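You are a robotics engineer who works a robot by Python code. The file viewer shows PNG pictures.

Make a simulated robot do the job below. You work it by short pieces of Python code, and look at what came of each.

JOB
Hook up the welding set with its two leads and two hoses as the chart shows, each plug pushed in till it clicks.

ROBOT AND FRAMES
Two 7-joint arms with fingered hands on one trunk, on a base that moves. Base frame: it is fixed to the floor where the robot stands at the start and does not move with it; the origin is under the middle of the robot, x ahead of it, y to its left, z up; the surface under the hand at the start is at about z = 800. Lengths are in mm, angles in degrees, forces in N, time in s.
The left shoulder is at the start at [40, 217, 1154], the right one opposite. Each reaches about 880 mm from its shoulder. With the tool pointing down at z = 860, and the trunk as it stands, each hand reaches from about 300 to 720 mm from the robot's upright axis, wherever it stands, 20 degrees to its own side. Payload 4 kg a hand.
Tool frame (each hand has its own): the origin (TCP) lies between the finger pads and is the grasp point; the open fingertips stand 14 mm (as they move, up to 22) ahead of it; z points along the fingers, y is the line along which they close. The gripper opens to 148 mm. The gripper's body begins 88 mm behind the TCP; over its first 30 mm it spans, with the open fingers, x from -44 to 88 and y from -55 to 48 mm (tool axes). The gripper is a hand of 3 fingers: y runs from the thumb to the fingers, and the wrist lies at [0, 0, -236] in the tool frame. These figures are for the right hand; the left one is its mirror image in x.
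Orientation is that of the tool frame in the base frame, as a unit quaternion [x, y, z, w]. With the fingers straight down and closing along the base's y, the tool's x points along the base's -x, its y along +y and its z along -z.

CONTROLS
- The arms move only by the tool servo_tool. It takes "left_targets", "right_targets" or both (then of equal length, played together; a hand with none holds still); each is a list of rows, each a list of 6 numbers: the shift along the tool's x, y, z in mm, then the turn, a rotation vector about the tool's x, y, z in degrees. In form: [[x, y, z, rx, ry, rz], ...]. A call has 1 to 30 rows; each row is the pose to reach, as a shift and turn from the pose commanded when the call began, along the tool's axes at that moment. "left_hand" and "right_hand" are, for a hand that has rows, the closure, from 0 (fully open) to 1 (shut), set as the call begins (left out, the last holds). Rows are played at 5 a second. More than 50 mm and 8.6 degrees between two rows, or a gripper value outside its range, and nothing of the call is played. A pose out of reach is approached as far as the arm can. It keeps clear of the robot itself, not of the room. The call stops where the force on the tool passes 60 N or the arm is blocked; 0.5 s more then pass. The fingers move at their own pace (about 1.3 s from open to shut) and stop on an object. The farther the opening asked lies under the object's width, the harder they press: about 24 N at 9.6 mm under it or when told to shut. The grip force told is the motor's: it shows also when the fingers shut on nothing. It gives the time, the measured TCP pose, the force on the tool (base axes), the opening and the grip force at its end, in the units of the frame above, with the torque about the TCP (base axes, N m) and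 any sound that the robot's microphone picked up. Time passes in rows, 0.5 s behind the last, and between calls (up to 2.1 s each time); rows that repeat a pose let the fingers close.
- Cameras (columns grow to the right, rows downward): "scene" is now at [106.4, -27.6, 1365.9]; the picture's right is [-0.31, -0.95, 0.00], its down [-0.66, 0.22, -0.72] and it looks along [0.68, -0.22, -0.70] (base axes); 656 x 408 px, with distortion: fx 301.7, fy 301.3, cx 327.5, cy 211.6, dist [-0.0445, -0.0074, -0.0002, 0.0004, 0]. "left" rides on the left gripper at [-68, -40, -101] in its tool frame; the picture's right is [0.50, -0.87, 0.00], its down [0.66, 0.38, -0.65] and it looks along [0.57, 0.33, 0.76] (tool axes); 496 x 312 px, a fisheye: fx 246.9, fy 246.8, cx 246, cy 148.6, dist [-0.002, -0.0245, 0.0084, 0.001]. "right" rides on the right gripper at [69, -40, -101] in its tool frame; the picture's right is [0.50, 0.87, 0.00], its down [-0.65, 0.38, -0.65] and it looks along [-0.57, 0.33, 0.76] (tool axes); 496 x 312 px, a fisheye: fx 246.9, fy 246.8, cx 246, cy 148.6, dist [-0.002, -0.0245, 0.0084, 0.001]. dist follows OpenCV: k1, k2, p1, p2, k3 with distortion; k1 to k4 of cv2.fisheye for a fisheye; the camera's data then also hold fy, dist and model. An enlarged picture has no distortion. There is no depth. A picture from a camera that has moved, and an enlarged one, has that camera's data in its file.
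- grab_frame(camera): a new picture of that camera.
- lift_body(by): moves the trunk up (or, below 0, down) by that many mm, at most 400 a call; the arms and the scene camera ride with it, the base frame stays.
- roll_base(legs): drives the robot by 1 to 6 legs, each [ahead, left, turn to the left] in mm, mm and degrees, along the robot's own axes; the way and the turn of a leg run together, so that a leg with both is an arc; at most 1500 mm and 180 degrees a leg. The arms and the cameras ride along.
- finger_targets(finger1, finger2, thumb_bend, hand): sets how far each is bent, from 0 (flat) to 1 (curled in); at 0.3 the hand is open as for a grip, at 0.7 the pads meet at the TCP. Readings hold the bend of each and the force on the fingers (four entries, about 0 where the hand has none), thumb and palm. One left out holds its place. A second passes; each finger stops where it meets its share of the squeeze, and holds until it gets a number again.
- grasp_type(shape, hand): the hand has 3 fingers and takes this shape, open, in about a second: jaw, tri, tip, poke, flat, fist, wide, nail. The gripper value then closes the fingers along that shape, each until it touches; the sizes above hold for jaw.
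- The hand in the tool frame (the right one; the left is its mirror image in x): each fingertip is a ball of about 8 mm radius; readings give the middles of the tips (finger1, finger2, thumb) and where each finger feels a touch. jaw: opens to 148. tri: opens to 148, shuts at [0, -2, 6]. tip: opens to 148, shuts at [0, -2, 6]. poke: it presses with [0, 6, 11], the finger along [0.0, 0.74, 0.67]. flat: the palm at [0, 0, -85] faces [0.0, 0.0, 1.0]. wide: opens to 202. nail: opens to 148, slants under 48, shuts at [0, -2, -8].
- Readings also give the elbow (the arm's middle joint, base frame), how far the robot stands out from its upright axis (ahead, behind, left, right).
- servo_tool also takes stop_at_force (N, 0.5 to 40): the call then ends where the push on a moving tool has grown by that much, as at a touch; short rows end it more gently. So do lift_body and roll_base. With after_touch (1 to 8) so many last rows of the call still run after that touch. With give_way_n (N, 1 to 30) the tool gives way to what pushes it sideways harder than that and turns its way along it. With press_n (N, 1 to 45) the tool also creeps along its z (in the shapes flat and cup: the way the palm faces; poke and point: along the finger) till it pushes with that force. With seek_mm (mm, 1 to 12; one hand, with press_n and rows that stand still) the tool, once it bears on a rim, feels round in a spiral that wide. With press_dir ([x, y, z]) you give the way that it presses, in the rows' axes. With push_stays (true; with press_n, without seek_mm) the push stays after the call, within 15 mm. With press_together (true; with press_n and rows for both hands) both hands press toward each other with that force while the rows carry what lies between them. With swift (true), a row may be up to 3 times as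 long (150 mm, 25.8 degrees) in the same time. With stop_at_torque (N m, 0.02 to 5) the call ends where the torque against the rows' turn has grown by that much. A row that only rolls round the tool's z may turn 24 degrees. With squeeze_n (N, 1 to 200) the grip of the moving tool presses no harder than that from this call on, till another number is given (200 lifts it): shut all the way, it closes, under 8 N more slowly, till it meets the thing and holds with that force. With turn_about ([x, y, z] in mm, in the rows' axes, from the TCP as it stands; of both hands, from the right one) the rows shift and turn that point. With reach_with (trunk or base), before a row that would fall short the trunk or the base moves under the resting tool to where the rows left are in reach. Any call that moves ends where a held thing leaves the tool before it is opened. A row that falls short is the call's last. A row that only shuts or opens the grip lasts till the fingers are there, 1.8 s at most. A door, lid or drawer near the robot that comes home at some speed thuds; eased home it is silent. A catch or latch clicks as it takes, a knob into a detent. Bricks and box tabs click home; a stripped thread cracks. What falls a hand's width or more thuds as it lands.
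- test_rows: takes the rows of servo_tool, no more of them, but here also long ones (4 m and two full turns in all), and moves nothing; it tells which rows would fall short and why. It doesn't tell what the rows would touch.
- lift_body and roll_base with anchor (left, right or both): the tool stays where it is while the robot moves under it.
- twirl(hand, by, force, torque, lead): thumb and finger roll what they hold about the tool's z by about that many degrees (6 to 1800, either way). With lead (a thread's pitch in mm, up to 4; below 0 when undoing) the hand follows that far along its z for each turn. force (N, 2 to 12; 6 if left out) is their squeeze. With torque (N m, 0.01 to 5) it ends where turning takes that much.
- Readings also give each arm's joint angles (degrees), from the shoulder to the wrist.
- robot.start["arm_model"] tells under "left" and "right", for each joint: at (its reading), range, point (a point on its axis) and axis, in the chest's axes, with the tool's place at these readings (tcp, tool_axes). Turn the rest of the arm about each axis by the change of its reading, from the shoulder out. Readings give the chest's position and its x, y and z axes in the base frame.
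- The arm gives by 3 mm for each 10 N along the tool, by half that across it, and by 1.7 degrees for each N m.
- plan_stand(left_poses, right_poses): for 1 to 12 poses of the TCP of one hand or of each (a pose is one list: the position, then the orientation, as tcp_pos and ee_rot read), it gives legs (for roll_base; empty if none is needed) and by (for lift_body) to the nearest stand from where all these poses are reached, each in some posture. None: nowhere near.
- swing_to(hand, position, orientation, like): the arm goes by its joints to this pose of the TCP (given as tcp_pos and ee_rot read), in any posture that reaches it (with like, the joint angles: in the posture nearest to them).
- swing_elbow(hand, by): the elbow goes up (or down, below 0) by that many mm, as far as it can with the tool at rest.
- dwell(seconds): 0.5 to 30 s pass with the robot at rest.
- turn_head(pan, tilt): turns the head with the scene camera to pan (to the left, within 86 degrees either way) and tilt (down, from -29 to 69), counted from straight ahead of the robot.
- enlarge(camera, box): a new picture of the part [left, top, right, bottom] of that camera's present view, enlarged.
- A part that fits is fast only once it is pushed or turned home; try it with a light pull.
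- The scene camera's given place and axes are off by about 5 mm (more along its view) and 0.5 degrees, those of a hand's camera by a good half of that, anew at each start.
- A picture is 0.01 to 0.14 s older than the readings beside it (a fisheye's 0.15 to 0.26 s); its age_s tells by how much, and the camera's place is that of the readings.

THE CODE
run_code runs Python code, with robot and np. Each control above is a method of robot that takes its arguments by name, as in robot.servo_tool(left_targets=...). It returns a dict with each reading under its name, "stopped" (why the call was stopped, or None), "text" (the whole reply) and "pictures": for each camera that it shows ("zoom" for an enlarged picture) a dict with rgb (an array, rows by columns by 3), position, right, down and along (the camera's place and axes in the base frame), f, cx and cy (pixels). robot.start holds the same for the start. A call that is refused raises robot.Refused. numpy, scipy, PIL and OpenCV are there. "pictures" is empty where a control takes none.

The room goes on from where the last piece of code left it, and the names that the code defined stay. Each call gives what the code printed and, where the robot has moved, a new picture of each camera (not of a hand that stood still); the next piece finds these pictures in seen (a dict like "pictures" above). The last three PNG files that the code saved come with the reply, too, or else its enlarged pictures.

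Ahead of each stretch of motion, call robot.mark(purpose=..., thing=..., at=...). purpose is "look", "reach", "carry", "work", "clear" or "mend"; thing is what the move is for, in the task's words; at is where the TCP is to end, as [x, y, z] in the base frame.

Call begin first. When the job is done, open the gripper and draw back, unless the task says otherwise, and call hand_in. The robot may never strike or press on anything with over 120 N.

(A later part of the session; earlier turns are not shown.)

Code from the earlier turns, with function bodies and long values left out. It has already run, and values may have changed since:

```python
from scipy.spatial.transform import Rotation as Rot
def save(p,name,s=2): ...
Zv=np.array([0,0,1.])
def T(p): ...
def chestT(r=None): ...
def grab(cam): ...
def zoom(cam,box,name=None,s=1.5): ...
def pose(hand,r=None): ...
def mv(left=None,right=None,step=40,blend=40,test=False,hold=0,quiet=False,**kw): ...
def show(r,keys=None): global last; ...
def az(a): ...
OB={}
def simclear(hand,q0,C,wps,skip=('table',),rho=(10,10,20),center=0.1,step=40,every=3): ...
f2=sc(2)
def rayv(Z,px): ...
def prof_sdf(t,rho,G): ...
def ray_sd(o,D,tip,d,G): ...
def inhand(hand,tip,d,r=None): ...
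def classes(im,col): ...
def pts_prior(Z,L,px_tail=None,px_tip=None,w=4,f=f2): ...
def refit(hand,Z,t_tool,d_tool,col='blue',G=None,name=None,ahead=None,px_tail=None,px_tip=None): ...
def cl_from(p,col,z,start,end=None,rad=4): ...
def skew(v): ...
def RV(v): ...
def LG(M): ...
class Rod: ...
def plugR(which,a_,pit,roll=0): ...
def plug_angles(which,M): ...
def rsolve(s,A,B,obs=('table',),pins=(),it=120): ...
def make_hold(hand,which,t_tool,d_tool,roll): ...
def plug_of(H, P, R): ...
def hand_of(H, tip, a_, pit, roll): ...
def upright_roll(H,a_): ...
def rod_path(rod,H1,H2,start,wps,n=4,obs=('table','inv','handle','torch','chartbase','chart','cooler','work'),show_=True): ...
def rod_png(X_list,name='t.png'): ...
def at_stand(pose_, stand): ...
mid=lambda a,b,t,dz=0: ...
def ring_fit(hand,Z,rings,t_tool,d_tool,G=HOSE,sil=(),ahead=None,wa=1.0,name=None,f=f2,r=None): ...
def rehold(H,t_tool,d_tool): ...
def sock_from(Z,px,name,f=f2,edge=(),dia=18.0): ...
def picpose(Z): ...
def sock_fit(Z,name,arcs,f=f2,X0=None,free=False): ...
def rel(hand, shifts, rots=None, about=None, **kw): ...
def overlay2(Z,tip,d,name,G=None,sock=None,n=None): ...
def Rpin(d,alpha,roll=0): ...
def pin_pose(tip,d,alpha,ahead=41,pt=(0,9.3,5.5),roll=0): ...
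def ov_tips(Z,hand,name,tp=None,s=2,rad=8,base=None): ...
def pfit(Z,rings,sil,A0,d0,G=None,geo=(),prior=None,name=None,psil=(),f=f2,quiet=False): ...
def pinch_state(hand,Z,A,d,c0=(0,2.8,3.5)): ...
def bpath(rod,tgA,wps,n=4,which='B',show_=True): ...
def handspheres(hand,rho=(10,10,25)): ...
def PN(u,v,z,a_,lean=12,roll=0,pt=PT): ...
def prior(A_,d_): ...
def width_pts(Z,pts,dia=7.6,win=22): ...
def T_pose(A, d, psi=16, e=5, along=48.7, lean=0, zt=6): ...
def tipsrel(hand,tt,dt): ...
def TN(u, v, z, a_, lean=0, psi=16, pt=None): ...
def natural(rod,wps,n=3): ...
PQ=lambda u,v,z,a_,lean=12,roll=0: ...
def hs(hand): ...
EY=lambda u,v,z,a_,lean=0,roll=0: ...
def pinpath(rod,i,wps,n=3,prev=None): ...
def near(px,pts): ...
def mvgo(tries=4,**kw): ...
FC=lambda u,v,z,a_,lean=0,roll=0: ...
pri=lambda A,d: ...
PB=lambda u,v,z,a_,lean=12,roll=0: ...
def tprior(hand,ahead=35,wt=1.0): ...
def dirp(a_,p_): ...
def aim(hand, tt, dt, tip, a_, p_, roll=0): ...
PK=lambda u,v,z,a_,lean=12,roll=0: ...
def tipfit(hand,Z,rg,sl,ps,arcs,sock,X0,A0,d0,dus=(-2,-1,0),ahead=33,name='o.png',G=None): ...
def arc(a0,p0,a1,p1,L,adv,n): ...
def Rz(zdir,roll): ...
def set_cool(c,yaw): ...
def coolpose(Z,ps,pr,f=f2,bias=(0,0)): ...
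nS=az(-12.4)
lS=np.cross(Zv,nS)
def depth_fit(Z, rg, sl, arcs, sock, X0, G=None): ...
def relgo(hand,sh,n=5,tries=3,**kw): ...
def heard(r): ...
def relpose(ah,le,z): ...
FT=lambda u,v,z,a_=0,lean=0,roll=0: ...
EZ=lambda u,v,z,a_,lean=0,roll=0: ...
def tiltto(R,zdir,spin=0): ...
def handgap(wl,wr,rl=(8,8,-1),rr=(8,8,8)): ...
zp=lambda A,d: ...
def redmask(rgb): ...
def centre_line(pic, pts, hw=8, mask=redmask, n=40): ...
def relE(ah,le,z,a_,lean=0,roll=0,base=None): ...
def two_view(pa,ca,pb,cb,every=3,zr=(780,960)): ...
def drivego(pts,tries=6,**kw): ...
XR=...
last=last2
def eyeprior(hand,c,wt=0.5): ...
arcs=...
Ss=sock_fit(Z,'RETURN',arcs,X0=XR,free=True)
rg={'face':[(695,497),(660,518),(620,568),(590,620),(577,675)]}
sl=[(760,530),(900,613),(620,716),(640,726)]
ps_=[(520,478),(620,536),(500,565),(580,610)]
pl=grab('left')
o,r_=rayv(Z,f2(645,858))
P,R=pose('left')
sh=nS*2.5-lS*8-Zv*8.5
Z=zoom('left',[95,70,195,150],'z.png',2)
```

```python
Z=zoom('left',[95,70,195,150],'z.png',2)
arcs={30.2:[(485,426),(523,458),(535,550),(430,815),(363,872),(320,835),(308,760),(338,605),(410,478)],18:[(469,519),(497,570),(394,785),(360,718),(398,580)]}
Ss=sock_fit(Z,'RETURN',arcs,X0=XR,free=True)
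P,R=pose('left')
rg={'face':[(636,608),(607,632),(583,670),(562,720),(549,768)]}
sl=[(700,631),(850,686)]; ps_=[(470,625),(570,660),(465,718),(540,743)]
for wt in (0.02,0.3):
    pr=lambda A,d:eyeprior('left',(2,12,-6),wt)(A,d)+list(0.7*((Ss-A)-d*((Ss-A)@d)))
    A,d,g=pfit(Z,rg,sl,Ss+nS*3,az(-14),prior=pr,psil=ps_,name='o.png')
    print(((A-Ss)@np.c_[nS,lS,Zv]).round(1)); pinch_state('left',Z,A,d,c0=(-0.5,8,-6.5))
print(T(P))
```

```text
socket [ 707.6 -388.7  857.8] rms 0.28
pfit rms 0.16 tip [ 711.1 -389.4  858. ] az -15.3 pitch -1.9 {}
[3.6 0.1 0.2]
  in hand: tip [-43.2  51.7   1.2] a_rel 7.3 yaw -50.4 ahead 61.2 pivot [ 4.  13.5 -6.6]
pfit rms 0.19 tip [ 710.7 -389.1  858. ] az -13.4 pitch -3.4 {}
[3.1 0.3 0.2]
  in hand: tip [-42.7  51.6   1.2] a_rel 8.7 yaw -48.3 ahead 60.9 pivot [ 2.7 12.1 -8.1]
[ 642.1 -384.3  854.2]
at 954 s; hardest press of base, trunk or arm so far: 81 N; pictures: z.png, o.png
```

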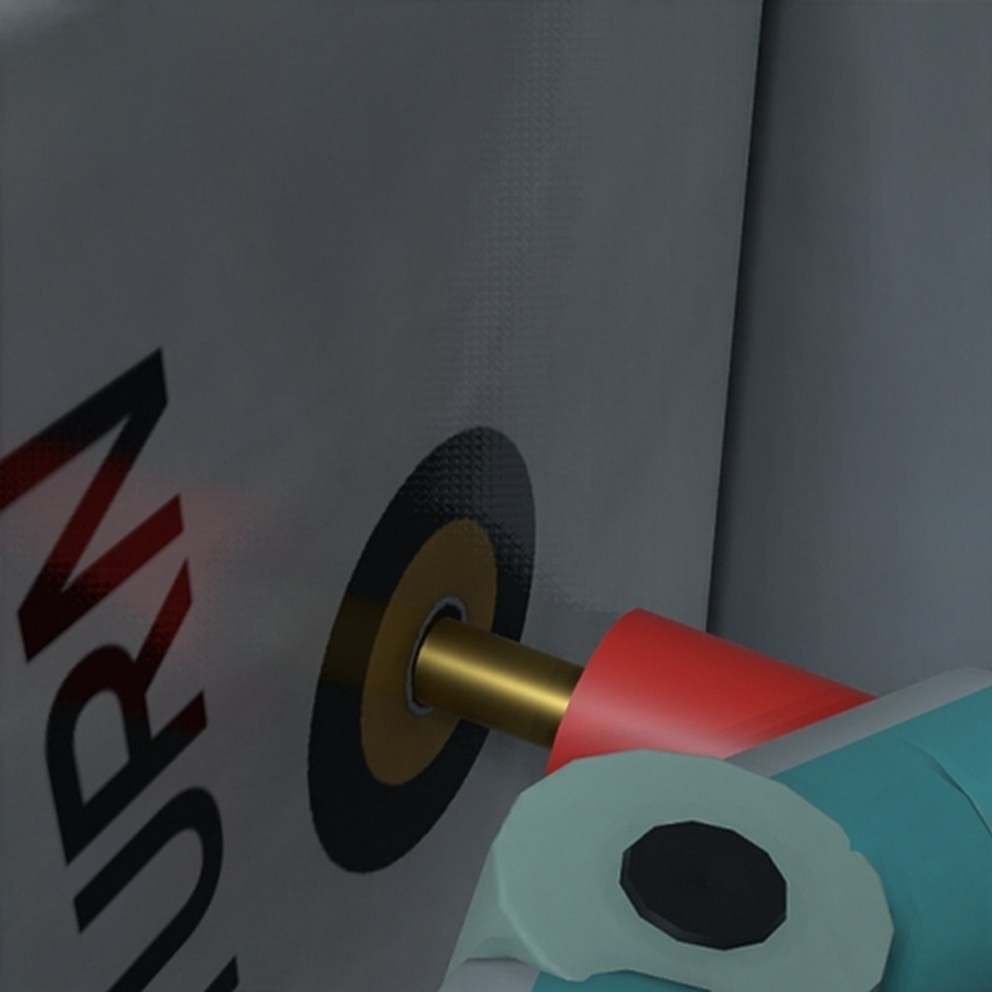

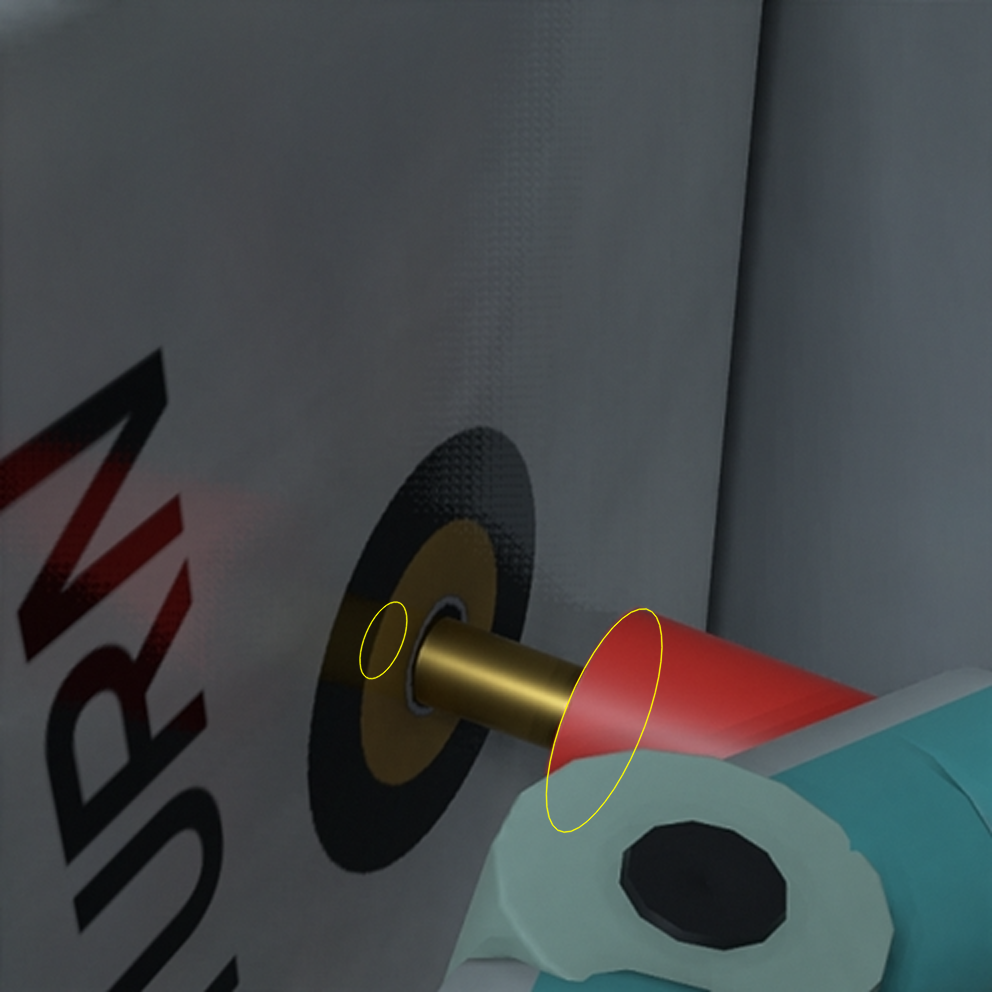

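```python
P,R=pose('left')
sh=nS*9-lS*1.0-Zv*1.5
robot.mark(purpose='work',thing='red hose plug into COOLER RETURN',at=[float(x) for x in P+sh])
r=relgo('left',sh,n=4,stop_at_force=7)
Z=zoom('left',[95,85,195,165],'z.png',2)
```

```text
moved [ 9.  -2.7 -1.3] | None | heard None | F [-6.4  4.3  1.5]
   left bend [0.72, 0.68, 0.92] ff [0.0, 0.0, 0.0, 0.0, 4.7] tips [[-5.6, -0.7, 3.2], [12.2, 2.2, 6.4], [-0.5, 4.6, -17.8]] touch [None, None, [2.9, 8.9, -12.3]] force [-6.4  4.3  1.5] tq [   4.5 -113.9   10. ]
at 956 s; hardest press of base, trunk or arm so far: 81 N; pictures: scene, left, z.png
```

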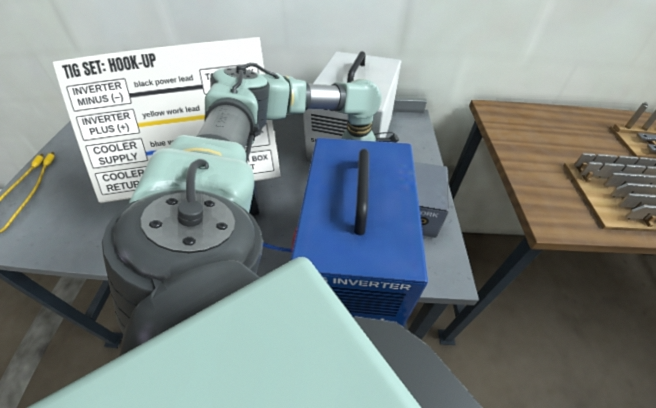

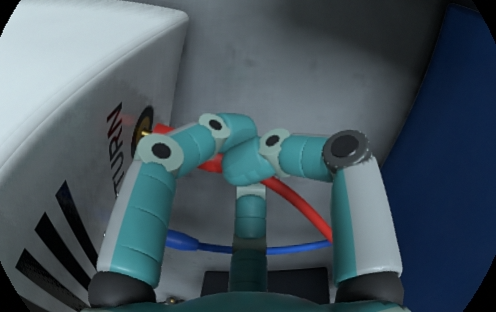

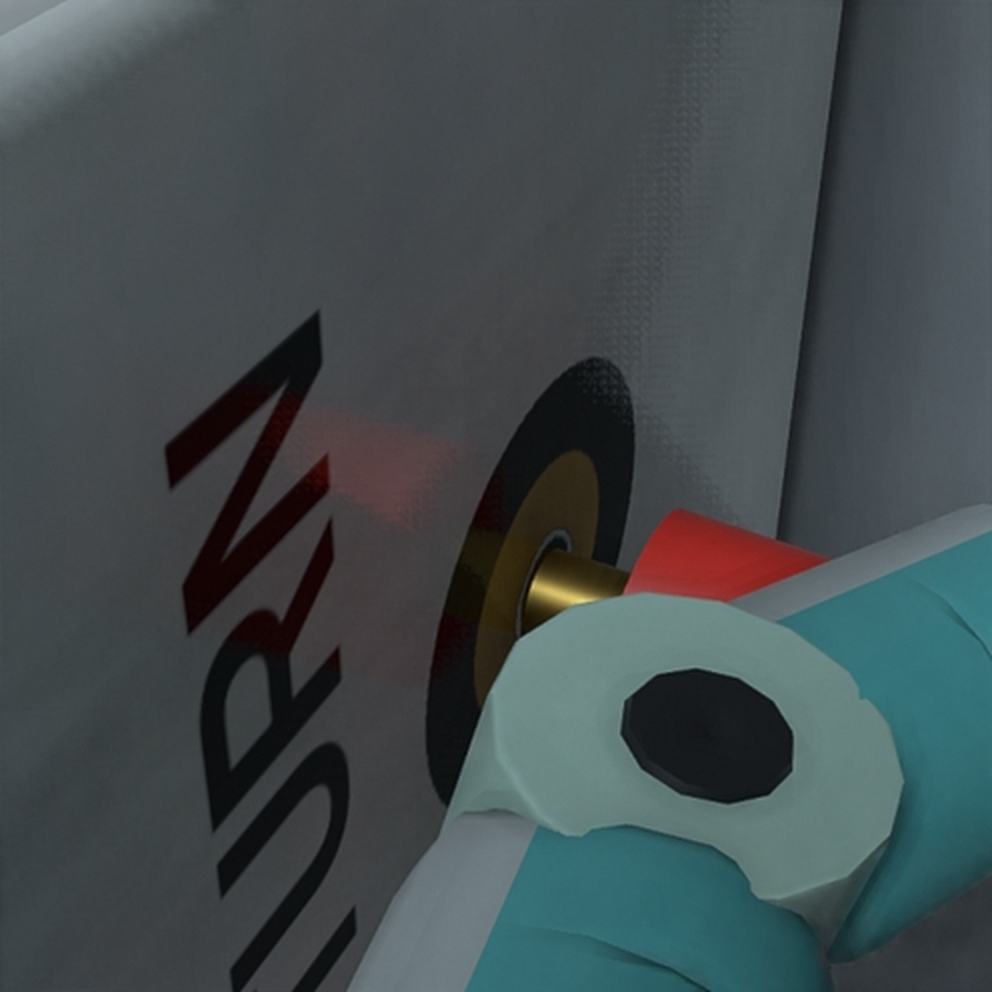

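```python
P,R=pose('left'); E=P+R.apply([3.5,10,-7]); print('eye',T(E),((E-Ss)@np.c_[nS,lS,Zv]).round(1))
```

```text
eye [ 656.5 -378.3  860.4] [-52.1  -0.8   2.6]
at 956 s; hardest press of base, trunk or arm so far: 81 N; pictures: none, as the robot has not moved
```

```python
P,R=pose('left'); R1=Rpin(nS,12); rv=(R1*R.inv()).as_rotvec(); print(np.degrees(rv))
wps=[]
for t in np.linspace(0,1,7)[1:]:
    Rt=Rot.from_rotvec(rv*t); wps.append((E+Rt.apply(P-E),Rt*R))
q=simclear('left',last['left_joint angles'],chestT(last),wps,every=2,step=10)
print({k:v for k,v in OB.items() if 'inv' in k} if isinstance(OB,dict) else OB)
```

```text
[  2.9  -8.5 -47.7]
0 tcp [ 650. -385.  853.] err 0 q [ 68.  65. -84.  73. 104. -83. 116.] mg 56 elb [ 459. -172. 1167.] [(8, 'cooler', 'finger'), (41, 'inv', 'fore')]
2 tcp [ 649. -385.  852.] err 0 q [ 67.  66. -84.  76. 101. -82. 103.] mg 63 elb [ 457. -167. 1167.] [(14, 'cooler', 'finger'), (33, 'inv', 'fore')]
4 tcp [ 648. -383.  852.] err 0 q [ 66.  67. -83.  79.  98. -80.  91.] mg 64 elb [ 455. -158. 1167.] [(24, 'cooler', 'finger'), (26, 'inv', 'fore')]
6 tcp [ 648. -380.  852.] err 0 q [ 65.  69. -83.  81.  96. -78.  79.] mg 63 elb [ 453. -150. 1167.] [(20, 'inv', 'cam'), (34, 'cooler', 'finger')]
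7 tcp [ 648. -380.  851.] err 0 q [ 65.  69. -83.  81.  95. -77.  76.] mg 63 elb [ 452. -148. 1168.] [(16, 'inv', 'cam'), (36, 'cooler', 'finger')]
worst (8, 'cooler', 'finger', 0)
{'inv': (array([ 380. , -393.5,  926. ]), array([[1., 0., 0.],
       [0., 1., 0.],
       [0., 0., 1.]]), array([158.,  99., 125.]))}
at 956 s; hardest press of base, trunk or arm so far: 81 N; pictures: none, as the robot has not moved
```

```python
robot.mark(purpose='work',thing='red hose plug into COOLER RETURN',at=[float(x) for x in wps[-1][0]+nS*2])
ts=np.linspace(0,1,9)[1:]; ts=np.r_[ts,1]
r=rel('left',[nS*2.5*t for t in ts],[np.degrees(rv)*t for t in ts],about=E,stop_at_force=7)
Z=zoom('left',[140,80,300,210],'z.png',2)
```

```text
moved [-2.4  4.1 -0.5] | None | heard None | F [-7.7  1.5 -0.1]
   left bend [0.72, 0.71, 0.93] ff [0.1, 11.6, 0.0, 0.0, 11.6] tips [[-4.0, 2.9, 3.2], [7.8, -1.8, 3.6], [0.4, 4.8, -19.0]] touch [None, [9.1, 3.7, -2.8], [4.6, 5.3, -12.7]] force [-7.7  1.5 -0.1] tq [-23.1 -59.7  70. ]
at 958 s; hardest press of base, trunk or arm so far: 81 N; pictures: scene, left, z.png
```

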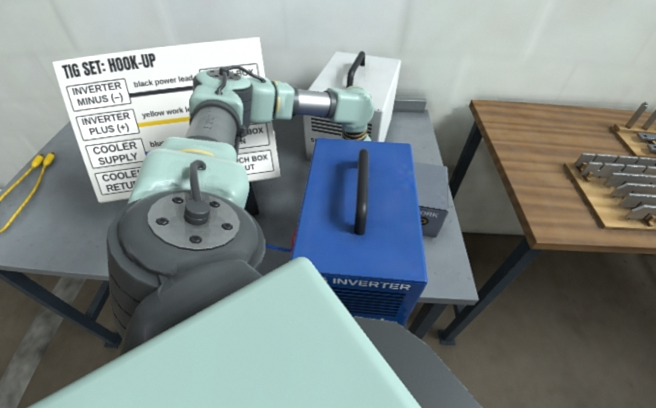

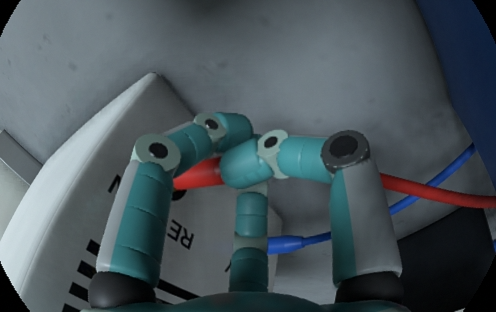

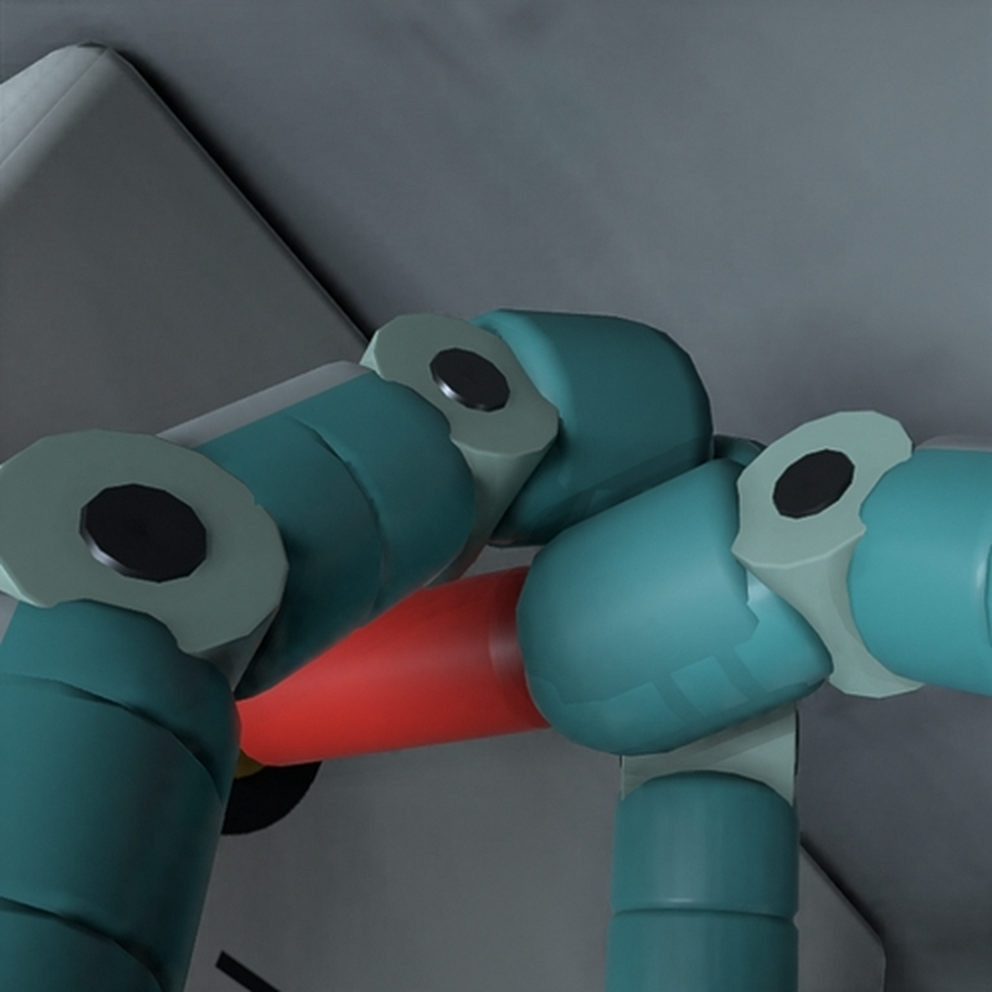

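```python
P,R=pose('left'); print(T(P),(Ss-P)@nS)
sh=nS*26
robot.mark(purpose='work',thing='red hose plug into COOLER RETURN',at=[float(x) for x in P+sh])
r=rel('left',[sh*t for t in np.r_[np.linspace(0,1,7)[1:],1]],stop_at_force=22)
Z=zoom('left',[140,80,300,210],'z.png',2)
```

```text
[ 648.7 -383.   852.4] 58.73105060690786
moved [19.3 -4.2 -1.7] | None | heard None | F [-25.7   5.3   2.9]
   left bend [0.73, 0.74, 0.97] ff [0.5, 17.8, 0.0, 0.1, 21.5] tips [[-3.0, 2.1, 3.2], [10.0, -15.4, 0.3], [-0.1, 6.2, -23.7]] touch [[1.9, 3.3, -3.6], [12.7, -10.4, -6.6], [5.1, -1.7, -16.0]] force [-25.7   5.3   2.9] tq [ -49.3 -309.1  190. ]
at 960 s; hardest press of base, trunk or arm so far: 81 N; pictures: scene, left, z.png
```

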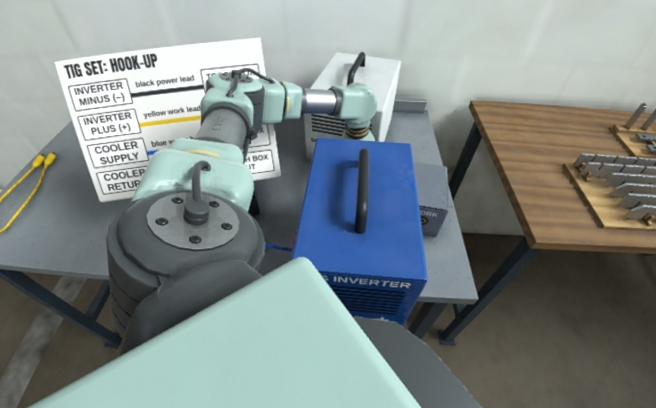

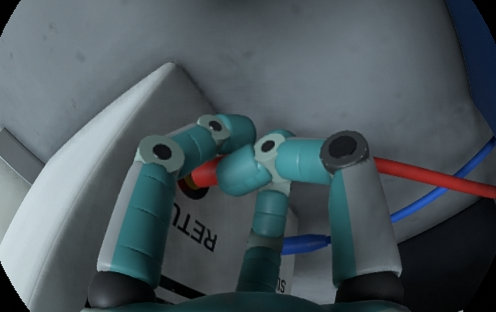

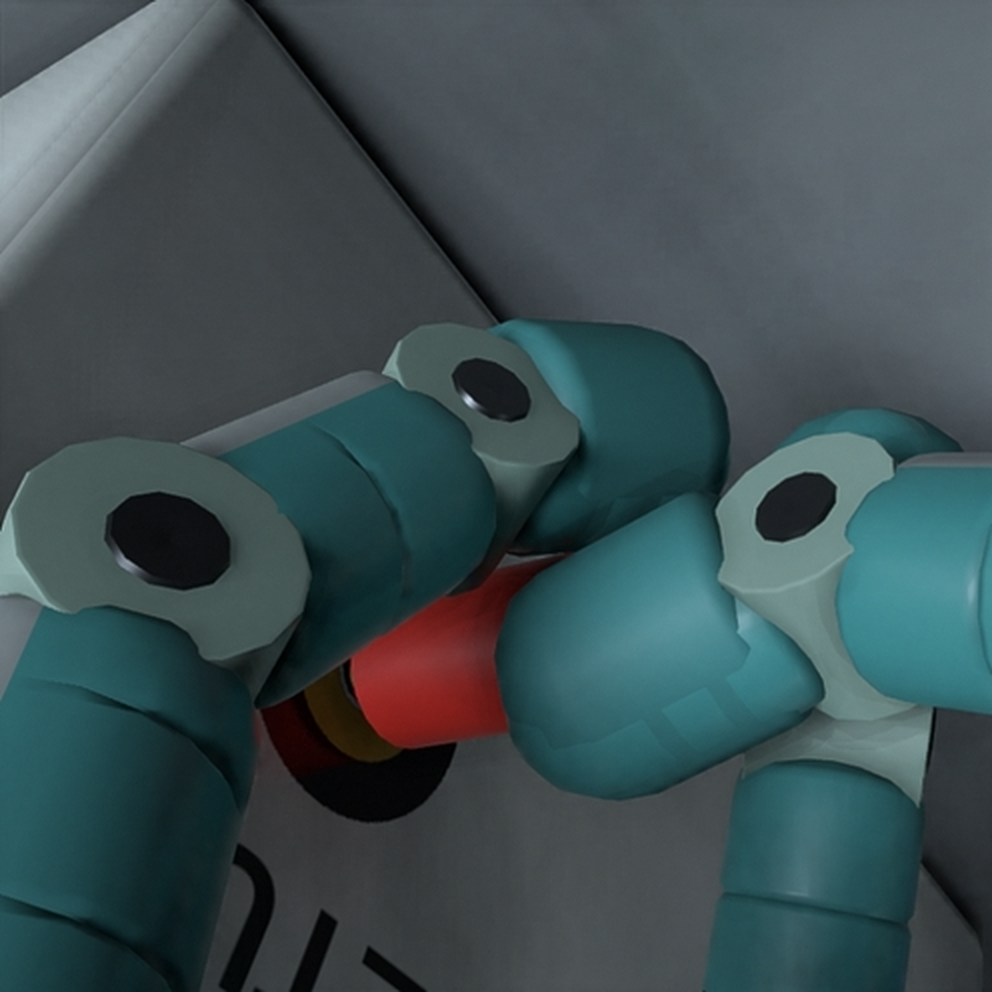

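```python
P,R=pose('left')
sh=nS*11
robot.mark(purpose='work',thing='red hose plug into COOLER RETURN',at=[float(x) for x in P+sh])
r=rel('left',[sh*t for t in np.r_[np.linspace(0,1,5)[1:],1]],stop_at_force=8)
Z=zoom('left',[140,100,300,230],'z.png',2)
```

```text
moved [13.2 -7.7  3.4] | None | heard None | F [-16.6  -0.8   3.2]
   left bend [0.73, 0.69, 0.94] ff [0.6, 11.2, 0.1, 0.0, 20.0] tips [[-2.6, 1.5, 2.0], [17.8, -10.2, 4.2], [0.2, 3.8, -19.2]] touch [[4.7, 2.2, -1.8], [16.5, -8.3, -2.5], [5.6, -17.0, -12.6]] force [-16.6  -0.8   3.2] tq [ -48.8 -277.5  290. ]
at 962 s; hardest press of base, trunk or arm so far: 81 N; pictures: scene, left, z.png
```

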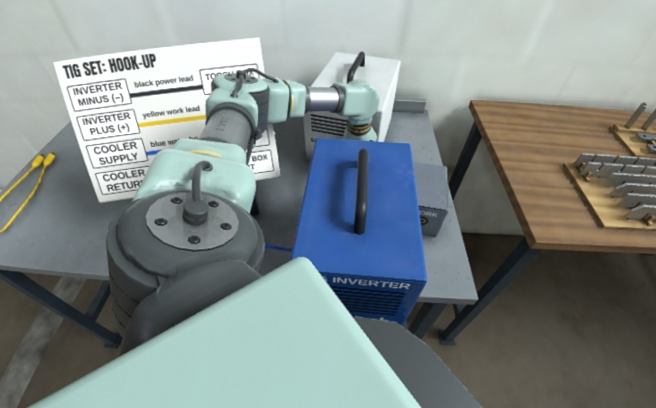

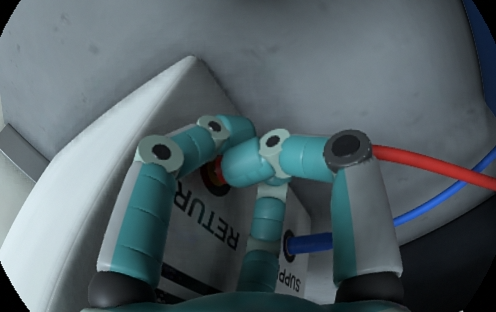

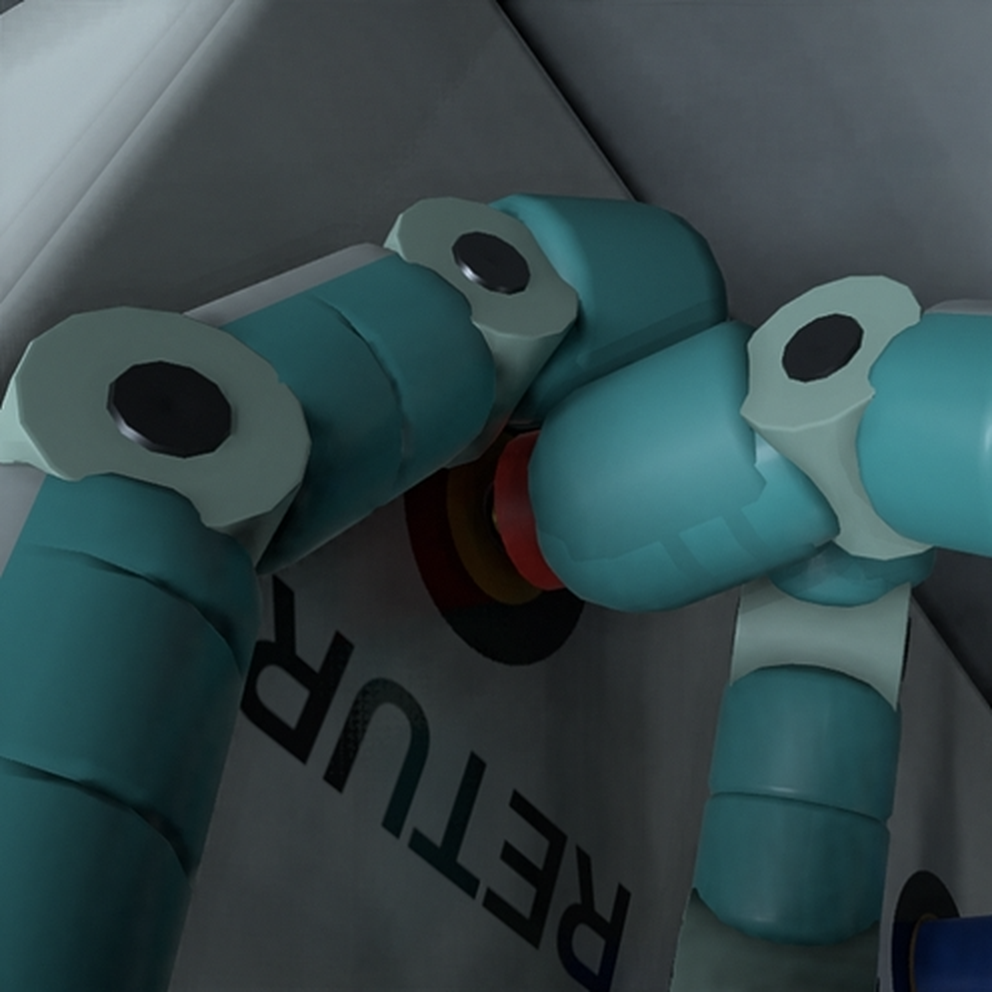

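```python
P,R=pose('left'); print(T(P),((P-Ss)@np.c_[nS,lS,Zv]).round(1))
robot.mark(purpose='mend',thing='red hose plug: new grip behind the cone',at=[float(x) for x in P-nS*9])
r=rel('left',[-nS*5+lS*1.5,-nS*10+lS*3])
last=robot.finger_targets(finger1=0.62,finger2=0.62,thumb_bend=0.95,hand='left'); show(last); hs('left')
Z=zoom('left',[140,80,300,210],'z.png',2)
```

```text
[ 681.2 -394.8  854.1] [-24.5 -11.7  -3.7]
moved [-4.3  3.3 -0.9] | None | heard None | F [-0.9 -5.6  1.8]
   left bend [0.72, 0.69, 0.94] ff [2.0, 12.1, 0.0, 0.0, 15.8] tips [[-4.0, 2.5, 3.0], [16.3, -6.2, 4.8], [-0.3, 5.5, -19.6]] touch [[1.5, 2.6, -0.5], [15.0, -3.6, -1.3], [5.3, -14.8, -13.4]] force [-0.9 -5.6  1.8] tq [ 62.8 166.6 210. ]
t 964.0 stopped: None | base [ -84. -361.] -50.2 | L [ 678.5 -385.4  851.7] F [-0.2 -0.1 -0.6] | R [ -55.1 -779.8  996.7] F [ 0.4 -0.7 -0.4]
   left bend [0.62, 0.62, 0.94] ff [0.1, 0.0, 0.0, 0.0, 0.0] tips [[-19.9, 12.4, 6.3], [21.5, 9.5, 5.3], [0.0, 22.4, -26.2]] touch None force [-0.2 -0.1 -0.6] tq [ 47.2 -16.6  60. ]
at 964 s; hardest press of base, trunk or arm so far: 81 N; pictures: scene, left, z.png
```

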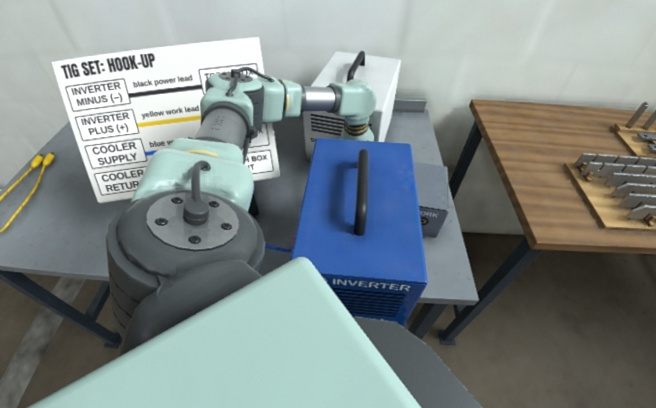

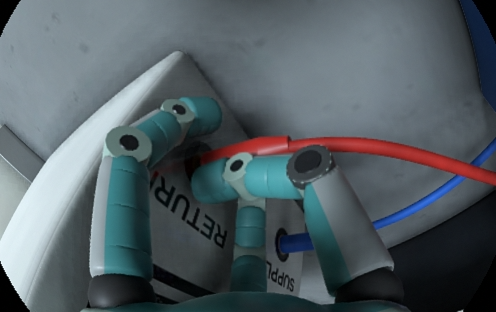

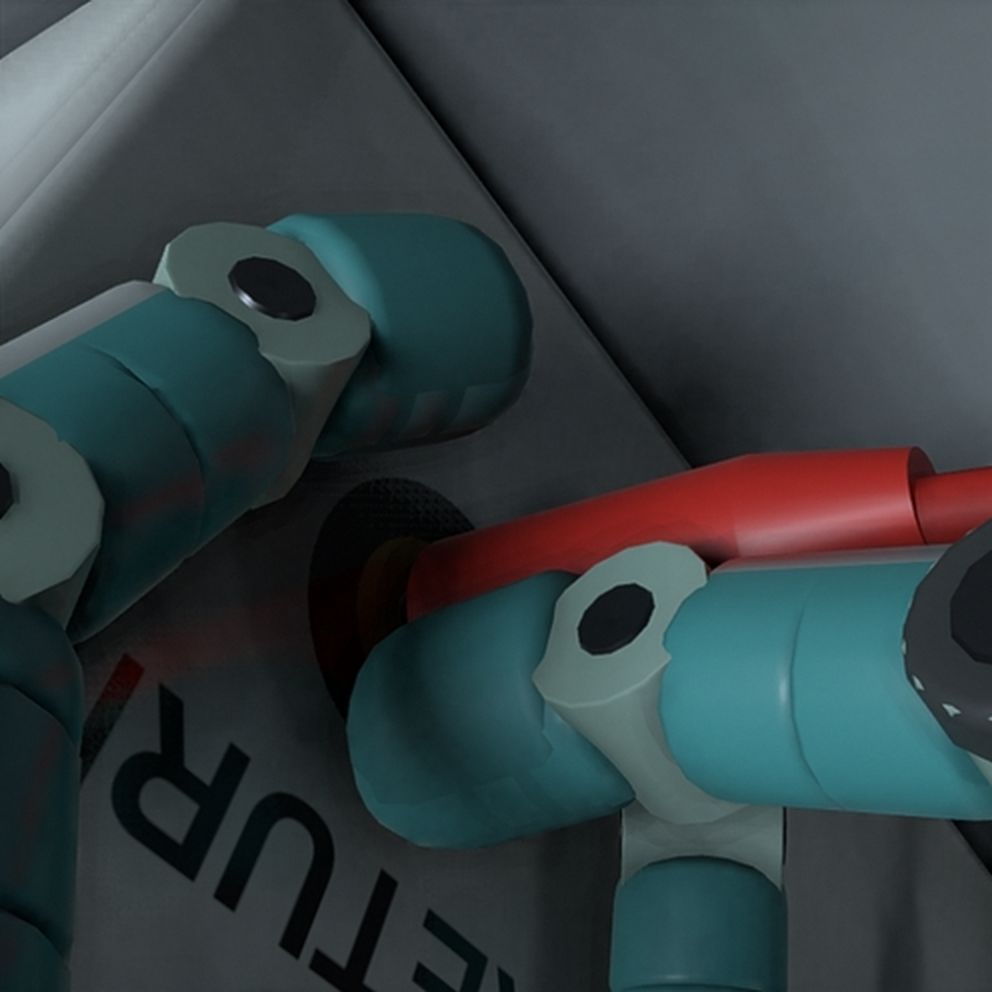

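```python
Z=zoom('left',[140,80,300,210],'z.png',2)
arcs={30.2:[(395,478),(445,497),(470,524),(340,500),(310,570),(316,650),(343,712)],18:[(400,538),(370,555),(358,600),(364,645)]}
S2=sock_fit(Z,'RETURN',arcs,X0=Ss,free=True); S2=sock_fit(Z,'RETURN',arcs,X0=Ss)
rg={'tail':[(908,448),(907,490),(918,541)],'face':[(432,544),(411,572),(407,615)]}
pr=lambda A,d:list(0.7*((S2-A)-d*((S2-A)@d)))
A,d,g=pfit(Z,rg,[(500,522),(600,495),(700,468)],S2+nS*10,nS,prior=pr,name='o.png')
print(((A-S2)@np.c_[nS,lS,Zv]).round(1)); pinch_state('left',Z,A,d)
P,R=pose('left'); print(R.inv().apply(A-d*62.7-P))
```

```text
socket [ 710.8 -388.9  858.8] rms 0.10
socket [ 707.4 -390.1  861.7] rms 0.25
pfit rms 0.08 tip [ 717.9 -392.7  862. ] az -14.7 pitch 1.2 {}
[10.8 -0.3  0.3]
  in hand: tip [ 2.2 39.3 -2.1] a_rel 10.7 yaw -2.3 ahead 34.7 pivot [ 3.6  5.2 -8.5]
[  3.8 -20.2 -13.5]
at 964 s; hardest press of base, trunk or arm so far: 81 N; pictures: z.png, o.png
```

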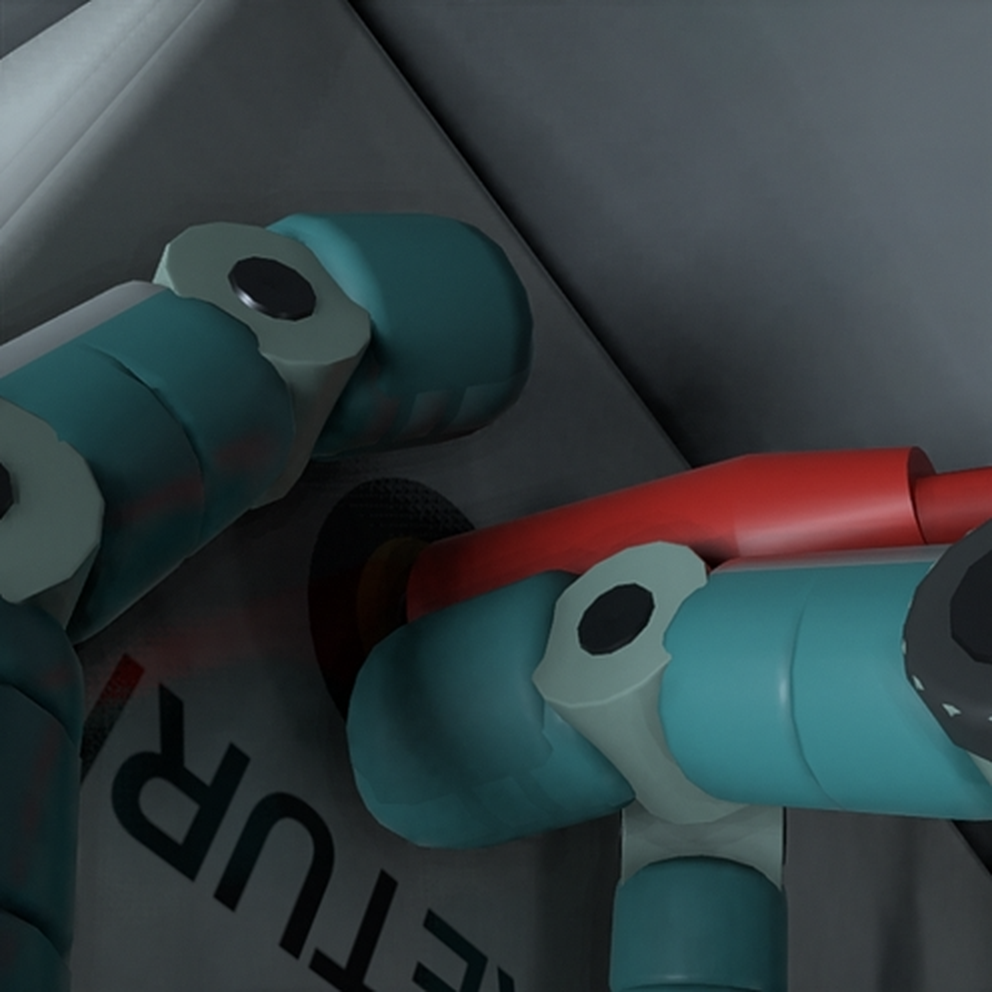

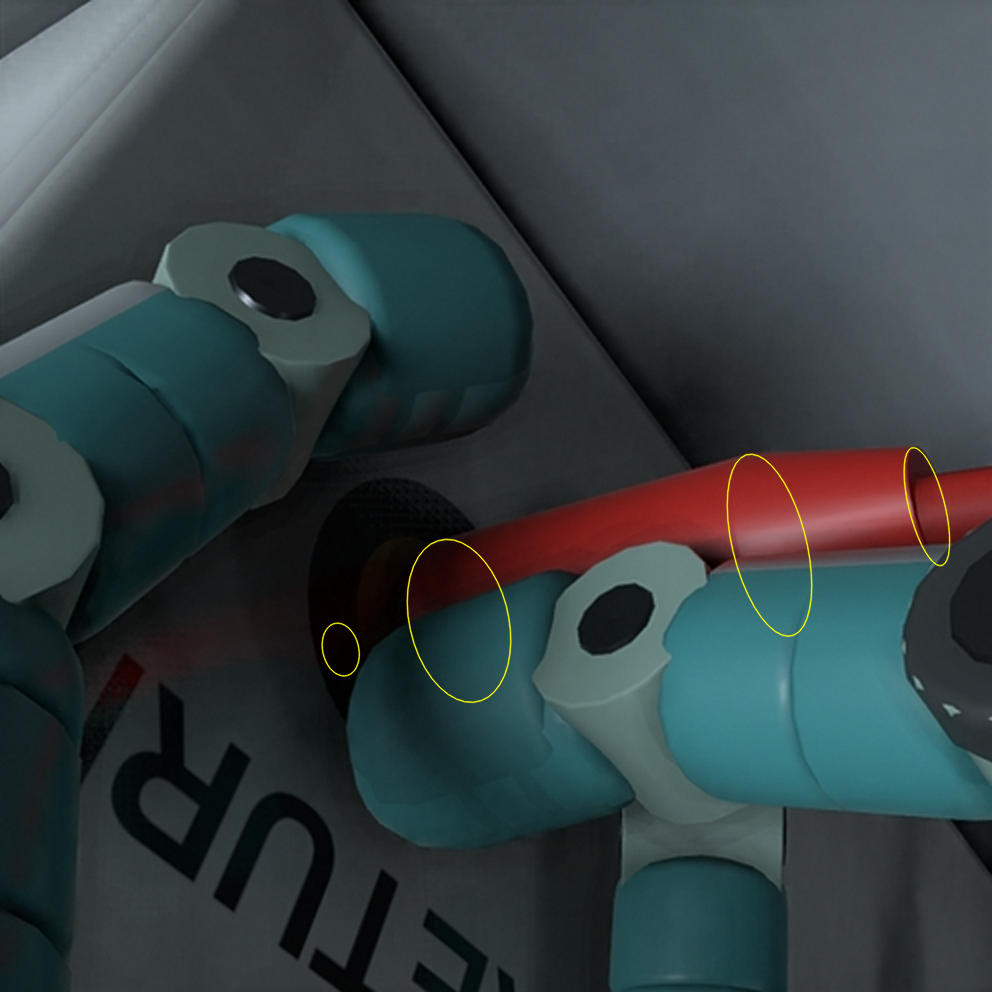

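```python
R1=Rpin(az(-14),18); X=A-d*63.3; P1=X-R1.apply([0.5,3,3.2]); print(T(P1))
q=simclear('left',last['left_joint angles'],chestT(last),[(P1,R1)],every=2,step=10)
robot.mark(purpose='reach',thing='red hose plug (behind the cone)',at=[float(x) for x in P1])
r=mv(left=[(P1,R1)],step=12,hold=1,stop_at_force=4)
Z=zoom('left',[140,60,320,200],'z.png',2); hs('left')
```

```text
[ 652.8 -376.3  862.8]
0 tcp [ 673. -382.  857.] err 0 q [ 64.  68. -80.  76.  95. -77.  71.] mg 67 elb [ 455. -158. 1165.] [(12, 'cooler', 'finger'), (36, 'inv', 'fore')]
2 tcp [ 656. -377.  862.] err 0 q [ 63.  72. -81.  86.  88. -74.  77.] mg 58 elb [ 449. -134. 1172.] [(15, 'inv', 'cam'), (31, 'cooler', 'finger')]
3 tcp [ 653. -376.  863.] err 0 q [ 63.  72. -81.  88.  87. -74.  79.] mg 56 elb [ 448. -129. 1173.] [(10, 'inv', 'cam'), (35, 'cooler', 'finger')]
worst (10, 'inv', 'cam', 3)
t 966.0 stopped: None | base [ -84. -361.] -50.2 | L [ 653.4 -374.9  860.8] F [-0.2 -0.6 -0.3] | R [ -55.  -779.6  996.7] F [0.3 0.3 0.9]
left at [ 653.4 -374.9  860.8] err [ 0.5  1.4 -2. ] deg 0.3 elbow [ 441.4 -127.3 1173.4] q [62.5, 73.0, -80.6, 88.5, 87.0, -73.7, 78.8]
   left bend [0.62, 0.62, 0.96] ff [0.0, 0.1, 0.1, 0.0, 0.0] tips [[-20.2, 11.1, 6.0], [20.6, 11.2, 5.5], [-0.4, 25.8, -29.8]] touch None force [-0.2 -0.6 -0.3] tq [ 12.5  -6.5 -20. ]
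at 966 s; hardest press of base, trunk or arm so far: 81 N; pictures: scene, left, z.png
```

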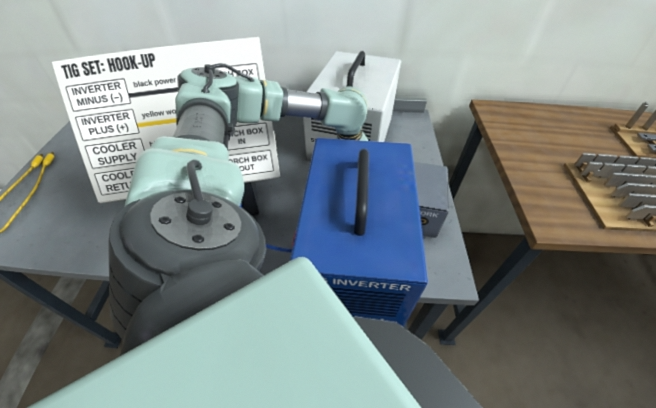

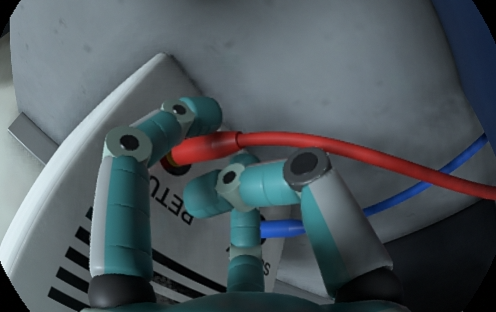

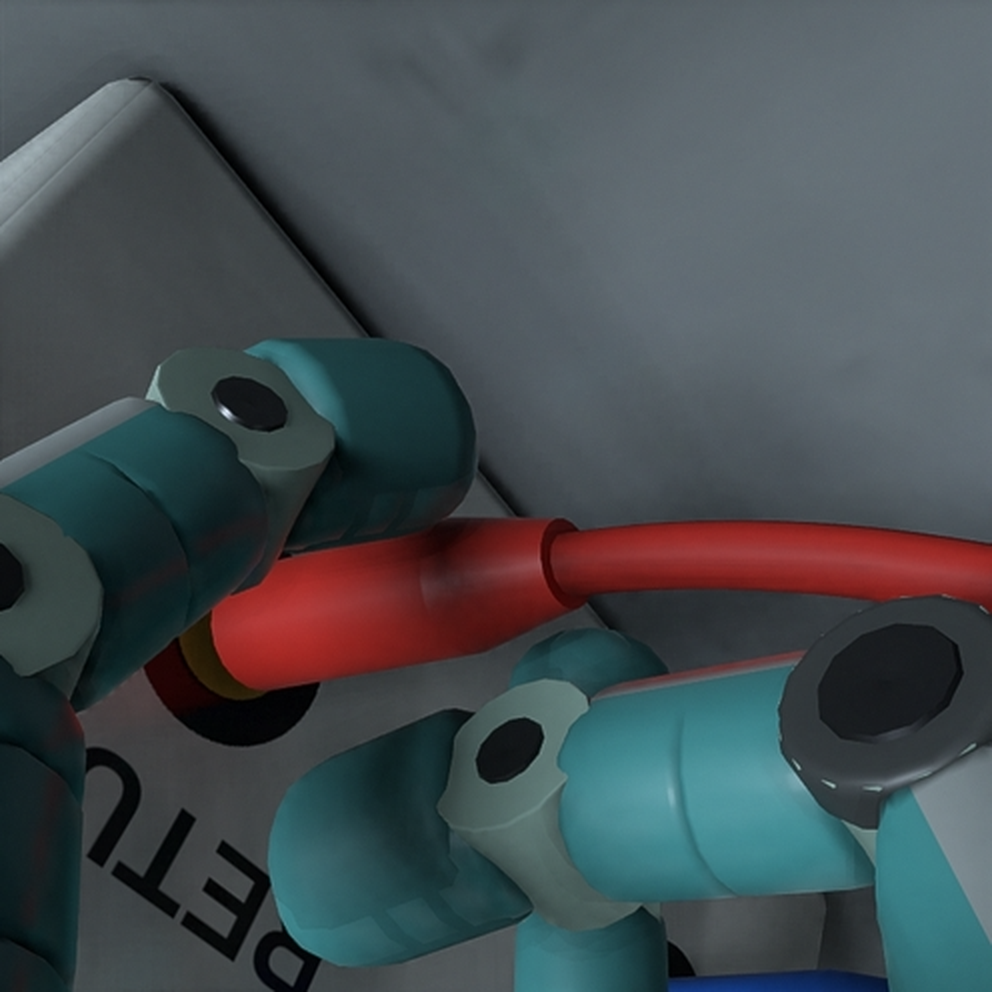

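```python
arcs={30.2:[(147,668),(175,718),(240,745),(297,725),(319,686)],18:[(180,638),(200,680),(245,699)]}
S2=sock_fit(Z,'RETURN',arcs,X0=Ss)
rg={'tail':[(560,519),(542,550),(550,588),(575,608)],'face':[(225,600),(211,630),(225,668),(262,690)],'cone':[(421,575),(432,620)]}
pr=lambda A,d:list(0.7*((S2-A)-d*((S2-A)@d)))
A,d,g=pfit(Z,rg,[(300,683),(400,664),(450,655),(300,558),(400,537)],S2+nS*10,nS,prior=pr,name='o.png')
print(((A-S2)@np.c_[nS,lS,Zv]).round(1)); pinch_state('left',Z,A,d)
P,R=pose('left'); print(R.inv().apply(A-d*62.7-P))
```

```text
socket [ 707.  -391.7  862.1] rms 0.20
pfit rms 0.40 tip [ 718.  -394.   862.4] az -15.7 pitch 1.1 {}
[11.3  0.1  0.3]
  in hand: tip [-1.6 62.8 19.5] a_rel 16.5 yaw -1.8 ahead 62.1 pivot [0.4 3.3 1.8]
[-1.   4.6  1.1]
at 966 s; hardest press of base, trunk or arm so far: 81 N; pictures: o.png
```

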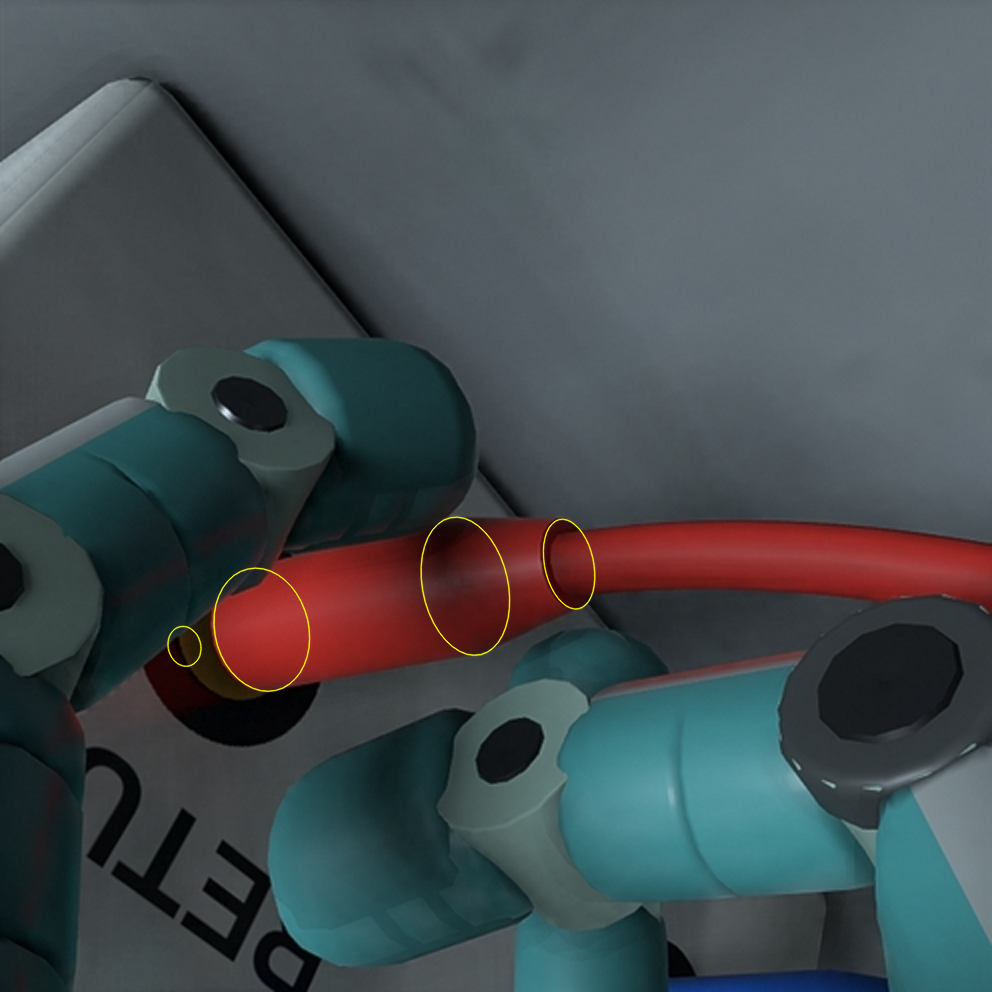

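```python
P,R=pose('left')
robot.mark(purpose='work',thing='red hose plug into COOLER RETURN',at=[float(x) for x in P+nS*25])
last=robot.finger_targets(finger1=0.85,finger2=0.85,hand='left'); show(last); hs('left')
r=rel('left',[nS*x-lS*min(2,x/4) for x in (6,12,18,24,29,34,34)],stop_at_force=31)
Z=zoom('left',[140,80,300,210],'z.png',2)
```

```text
t 967.5 stopped: None | base [ -84. -361.] -50.2 | L [ 655.2 -375.4  862.3] F [ 3.8 -1.5 -0.1] | R [ -54.7 -779.6  996.8] F [ 0.3 -0.4 -0.3]
   left bend [0.69, 0.7, 0.98] ff [8.4, 8.0, 0.0, 0.0, 0.1] tips [[-13.0, 4.8, 3.2], [10.4, 4.4, 2.2], [-0.7, 24.8, -32.0]] touch [[-6.5, 6.5, 3.2], [5.4, 4.9, 2.0], None] force [ 3.8 -1.5 -0.1] tq [-22.1   3.5 -20. ]
moved [26.  -7.7 -2.5] | None | heard None | F [-10.    2.2  -0.5]
   left bend [0.71, 0.72, 0.97] ff [11.5, 11.1, 0.0, 0.0, 0.0] tips [[-13.4, -3.9, -0.1], [11.6, -6.7, -0.8], [0.2, 25.1, -33.6]] touch [[-9.3, -4.2, 0.3], [6.6, -6.8, -0.2], None] force [-10.    2.2  -0.5] tq [ -0.5 -31.6 -40. ]
at 970 s; hardest press of base, trunk or arm so far: 81 N; pictures: scene, left, z.png
```

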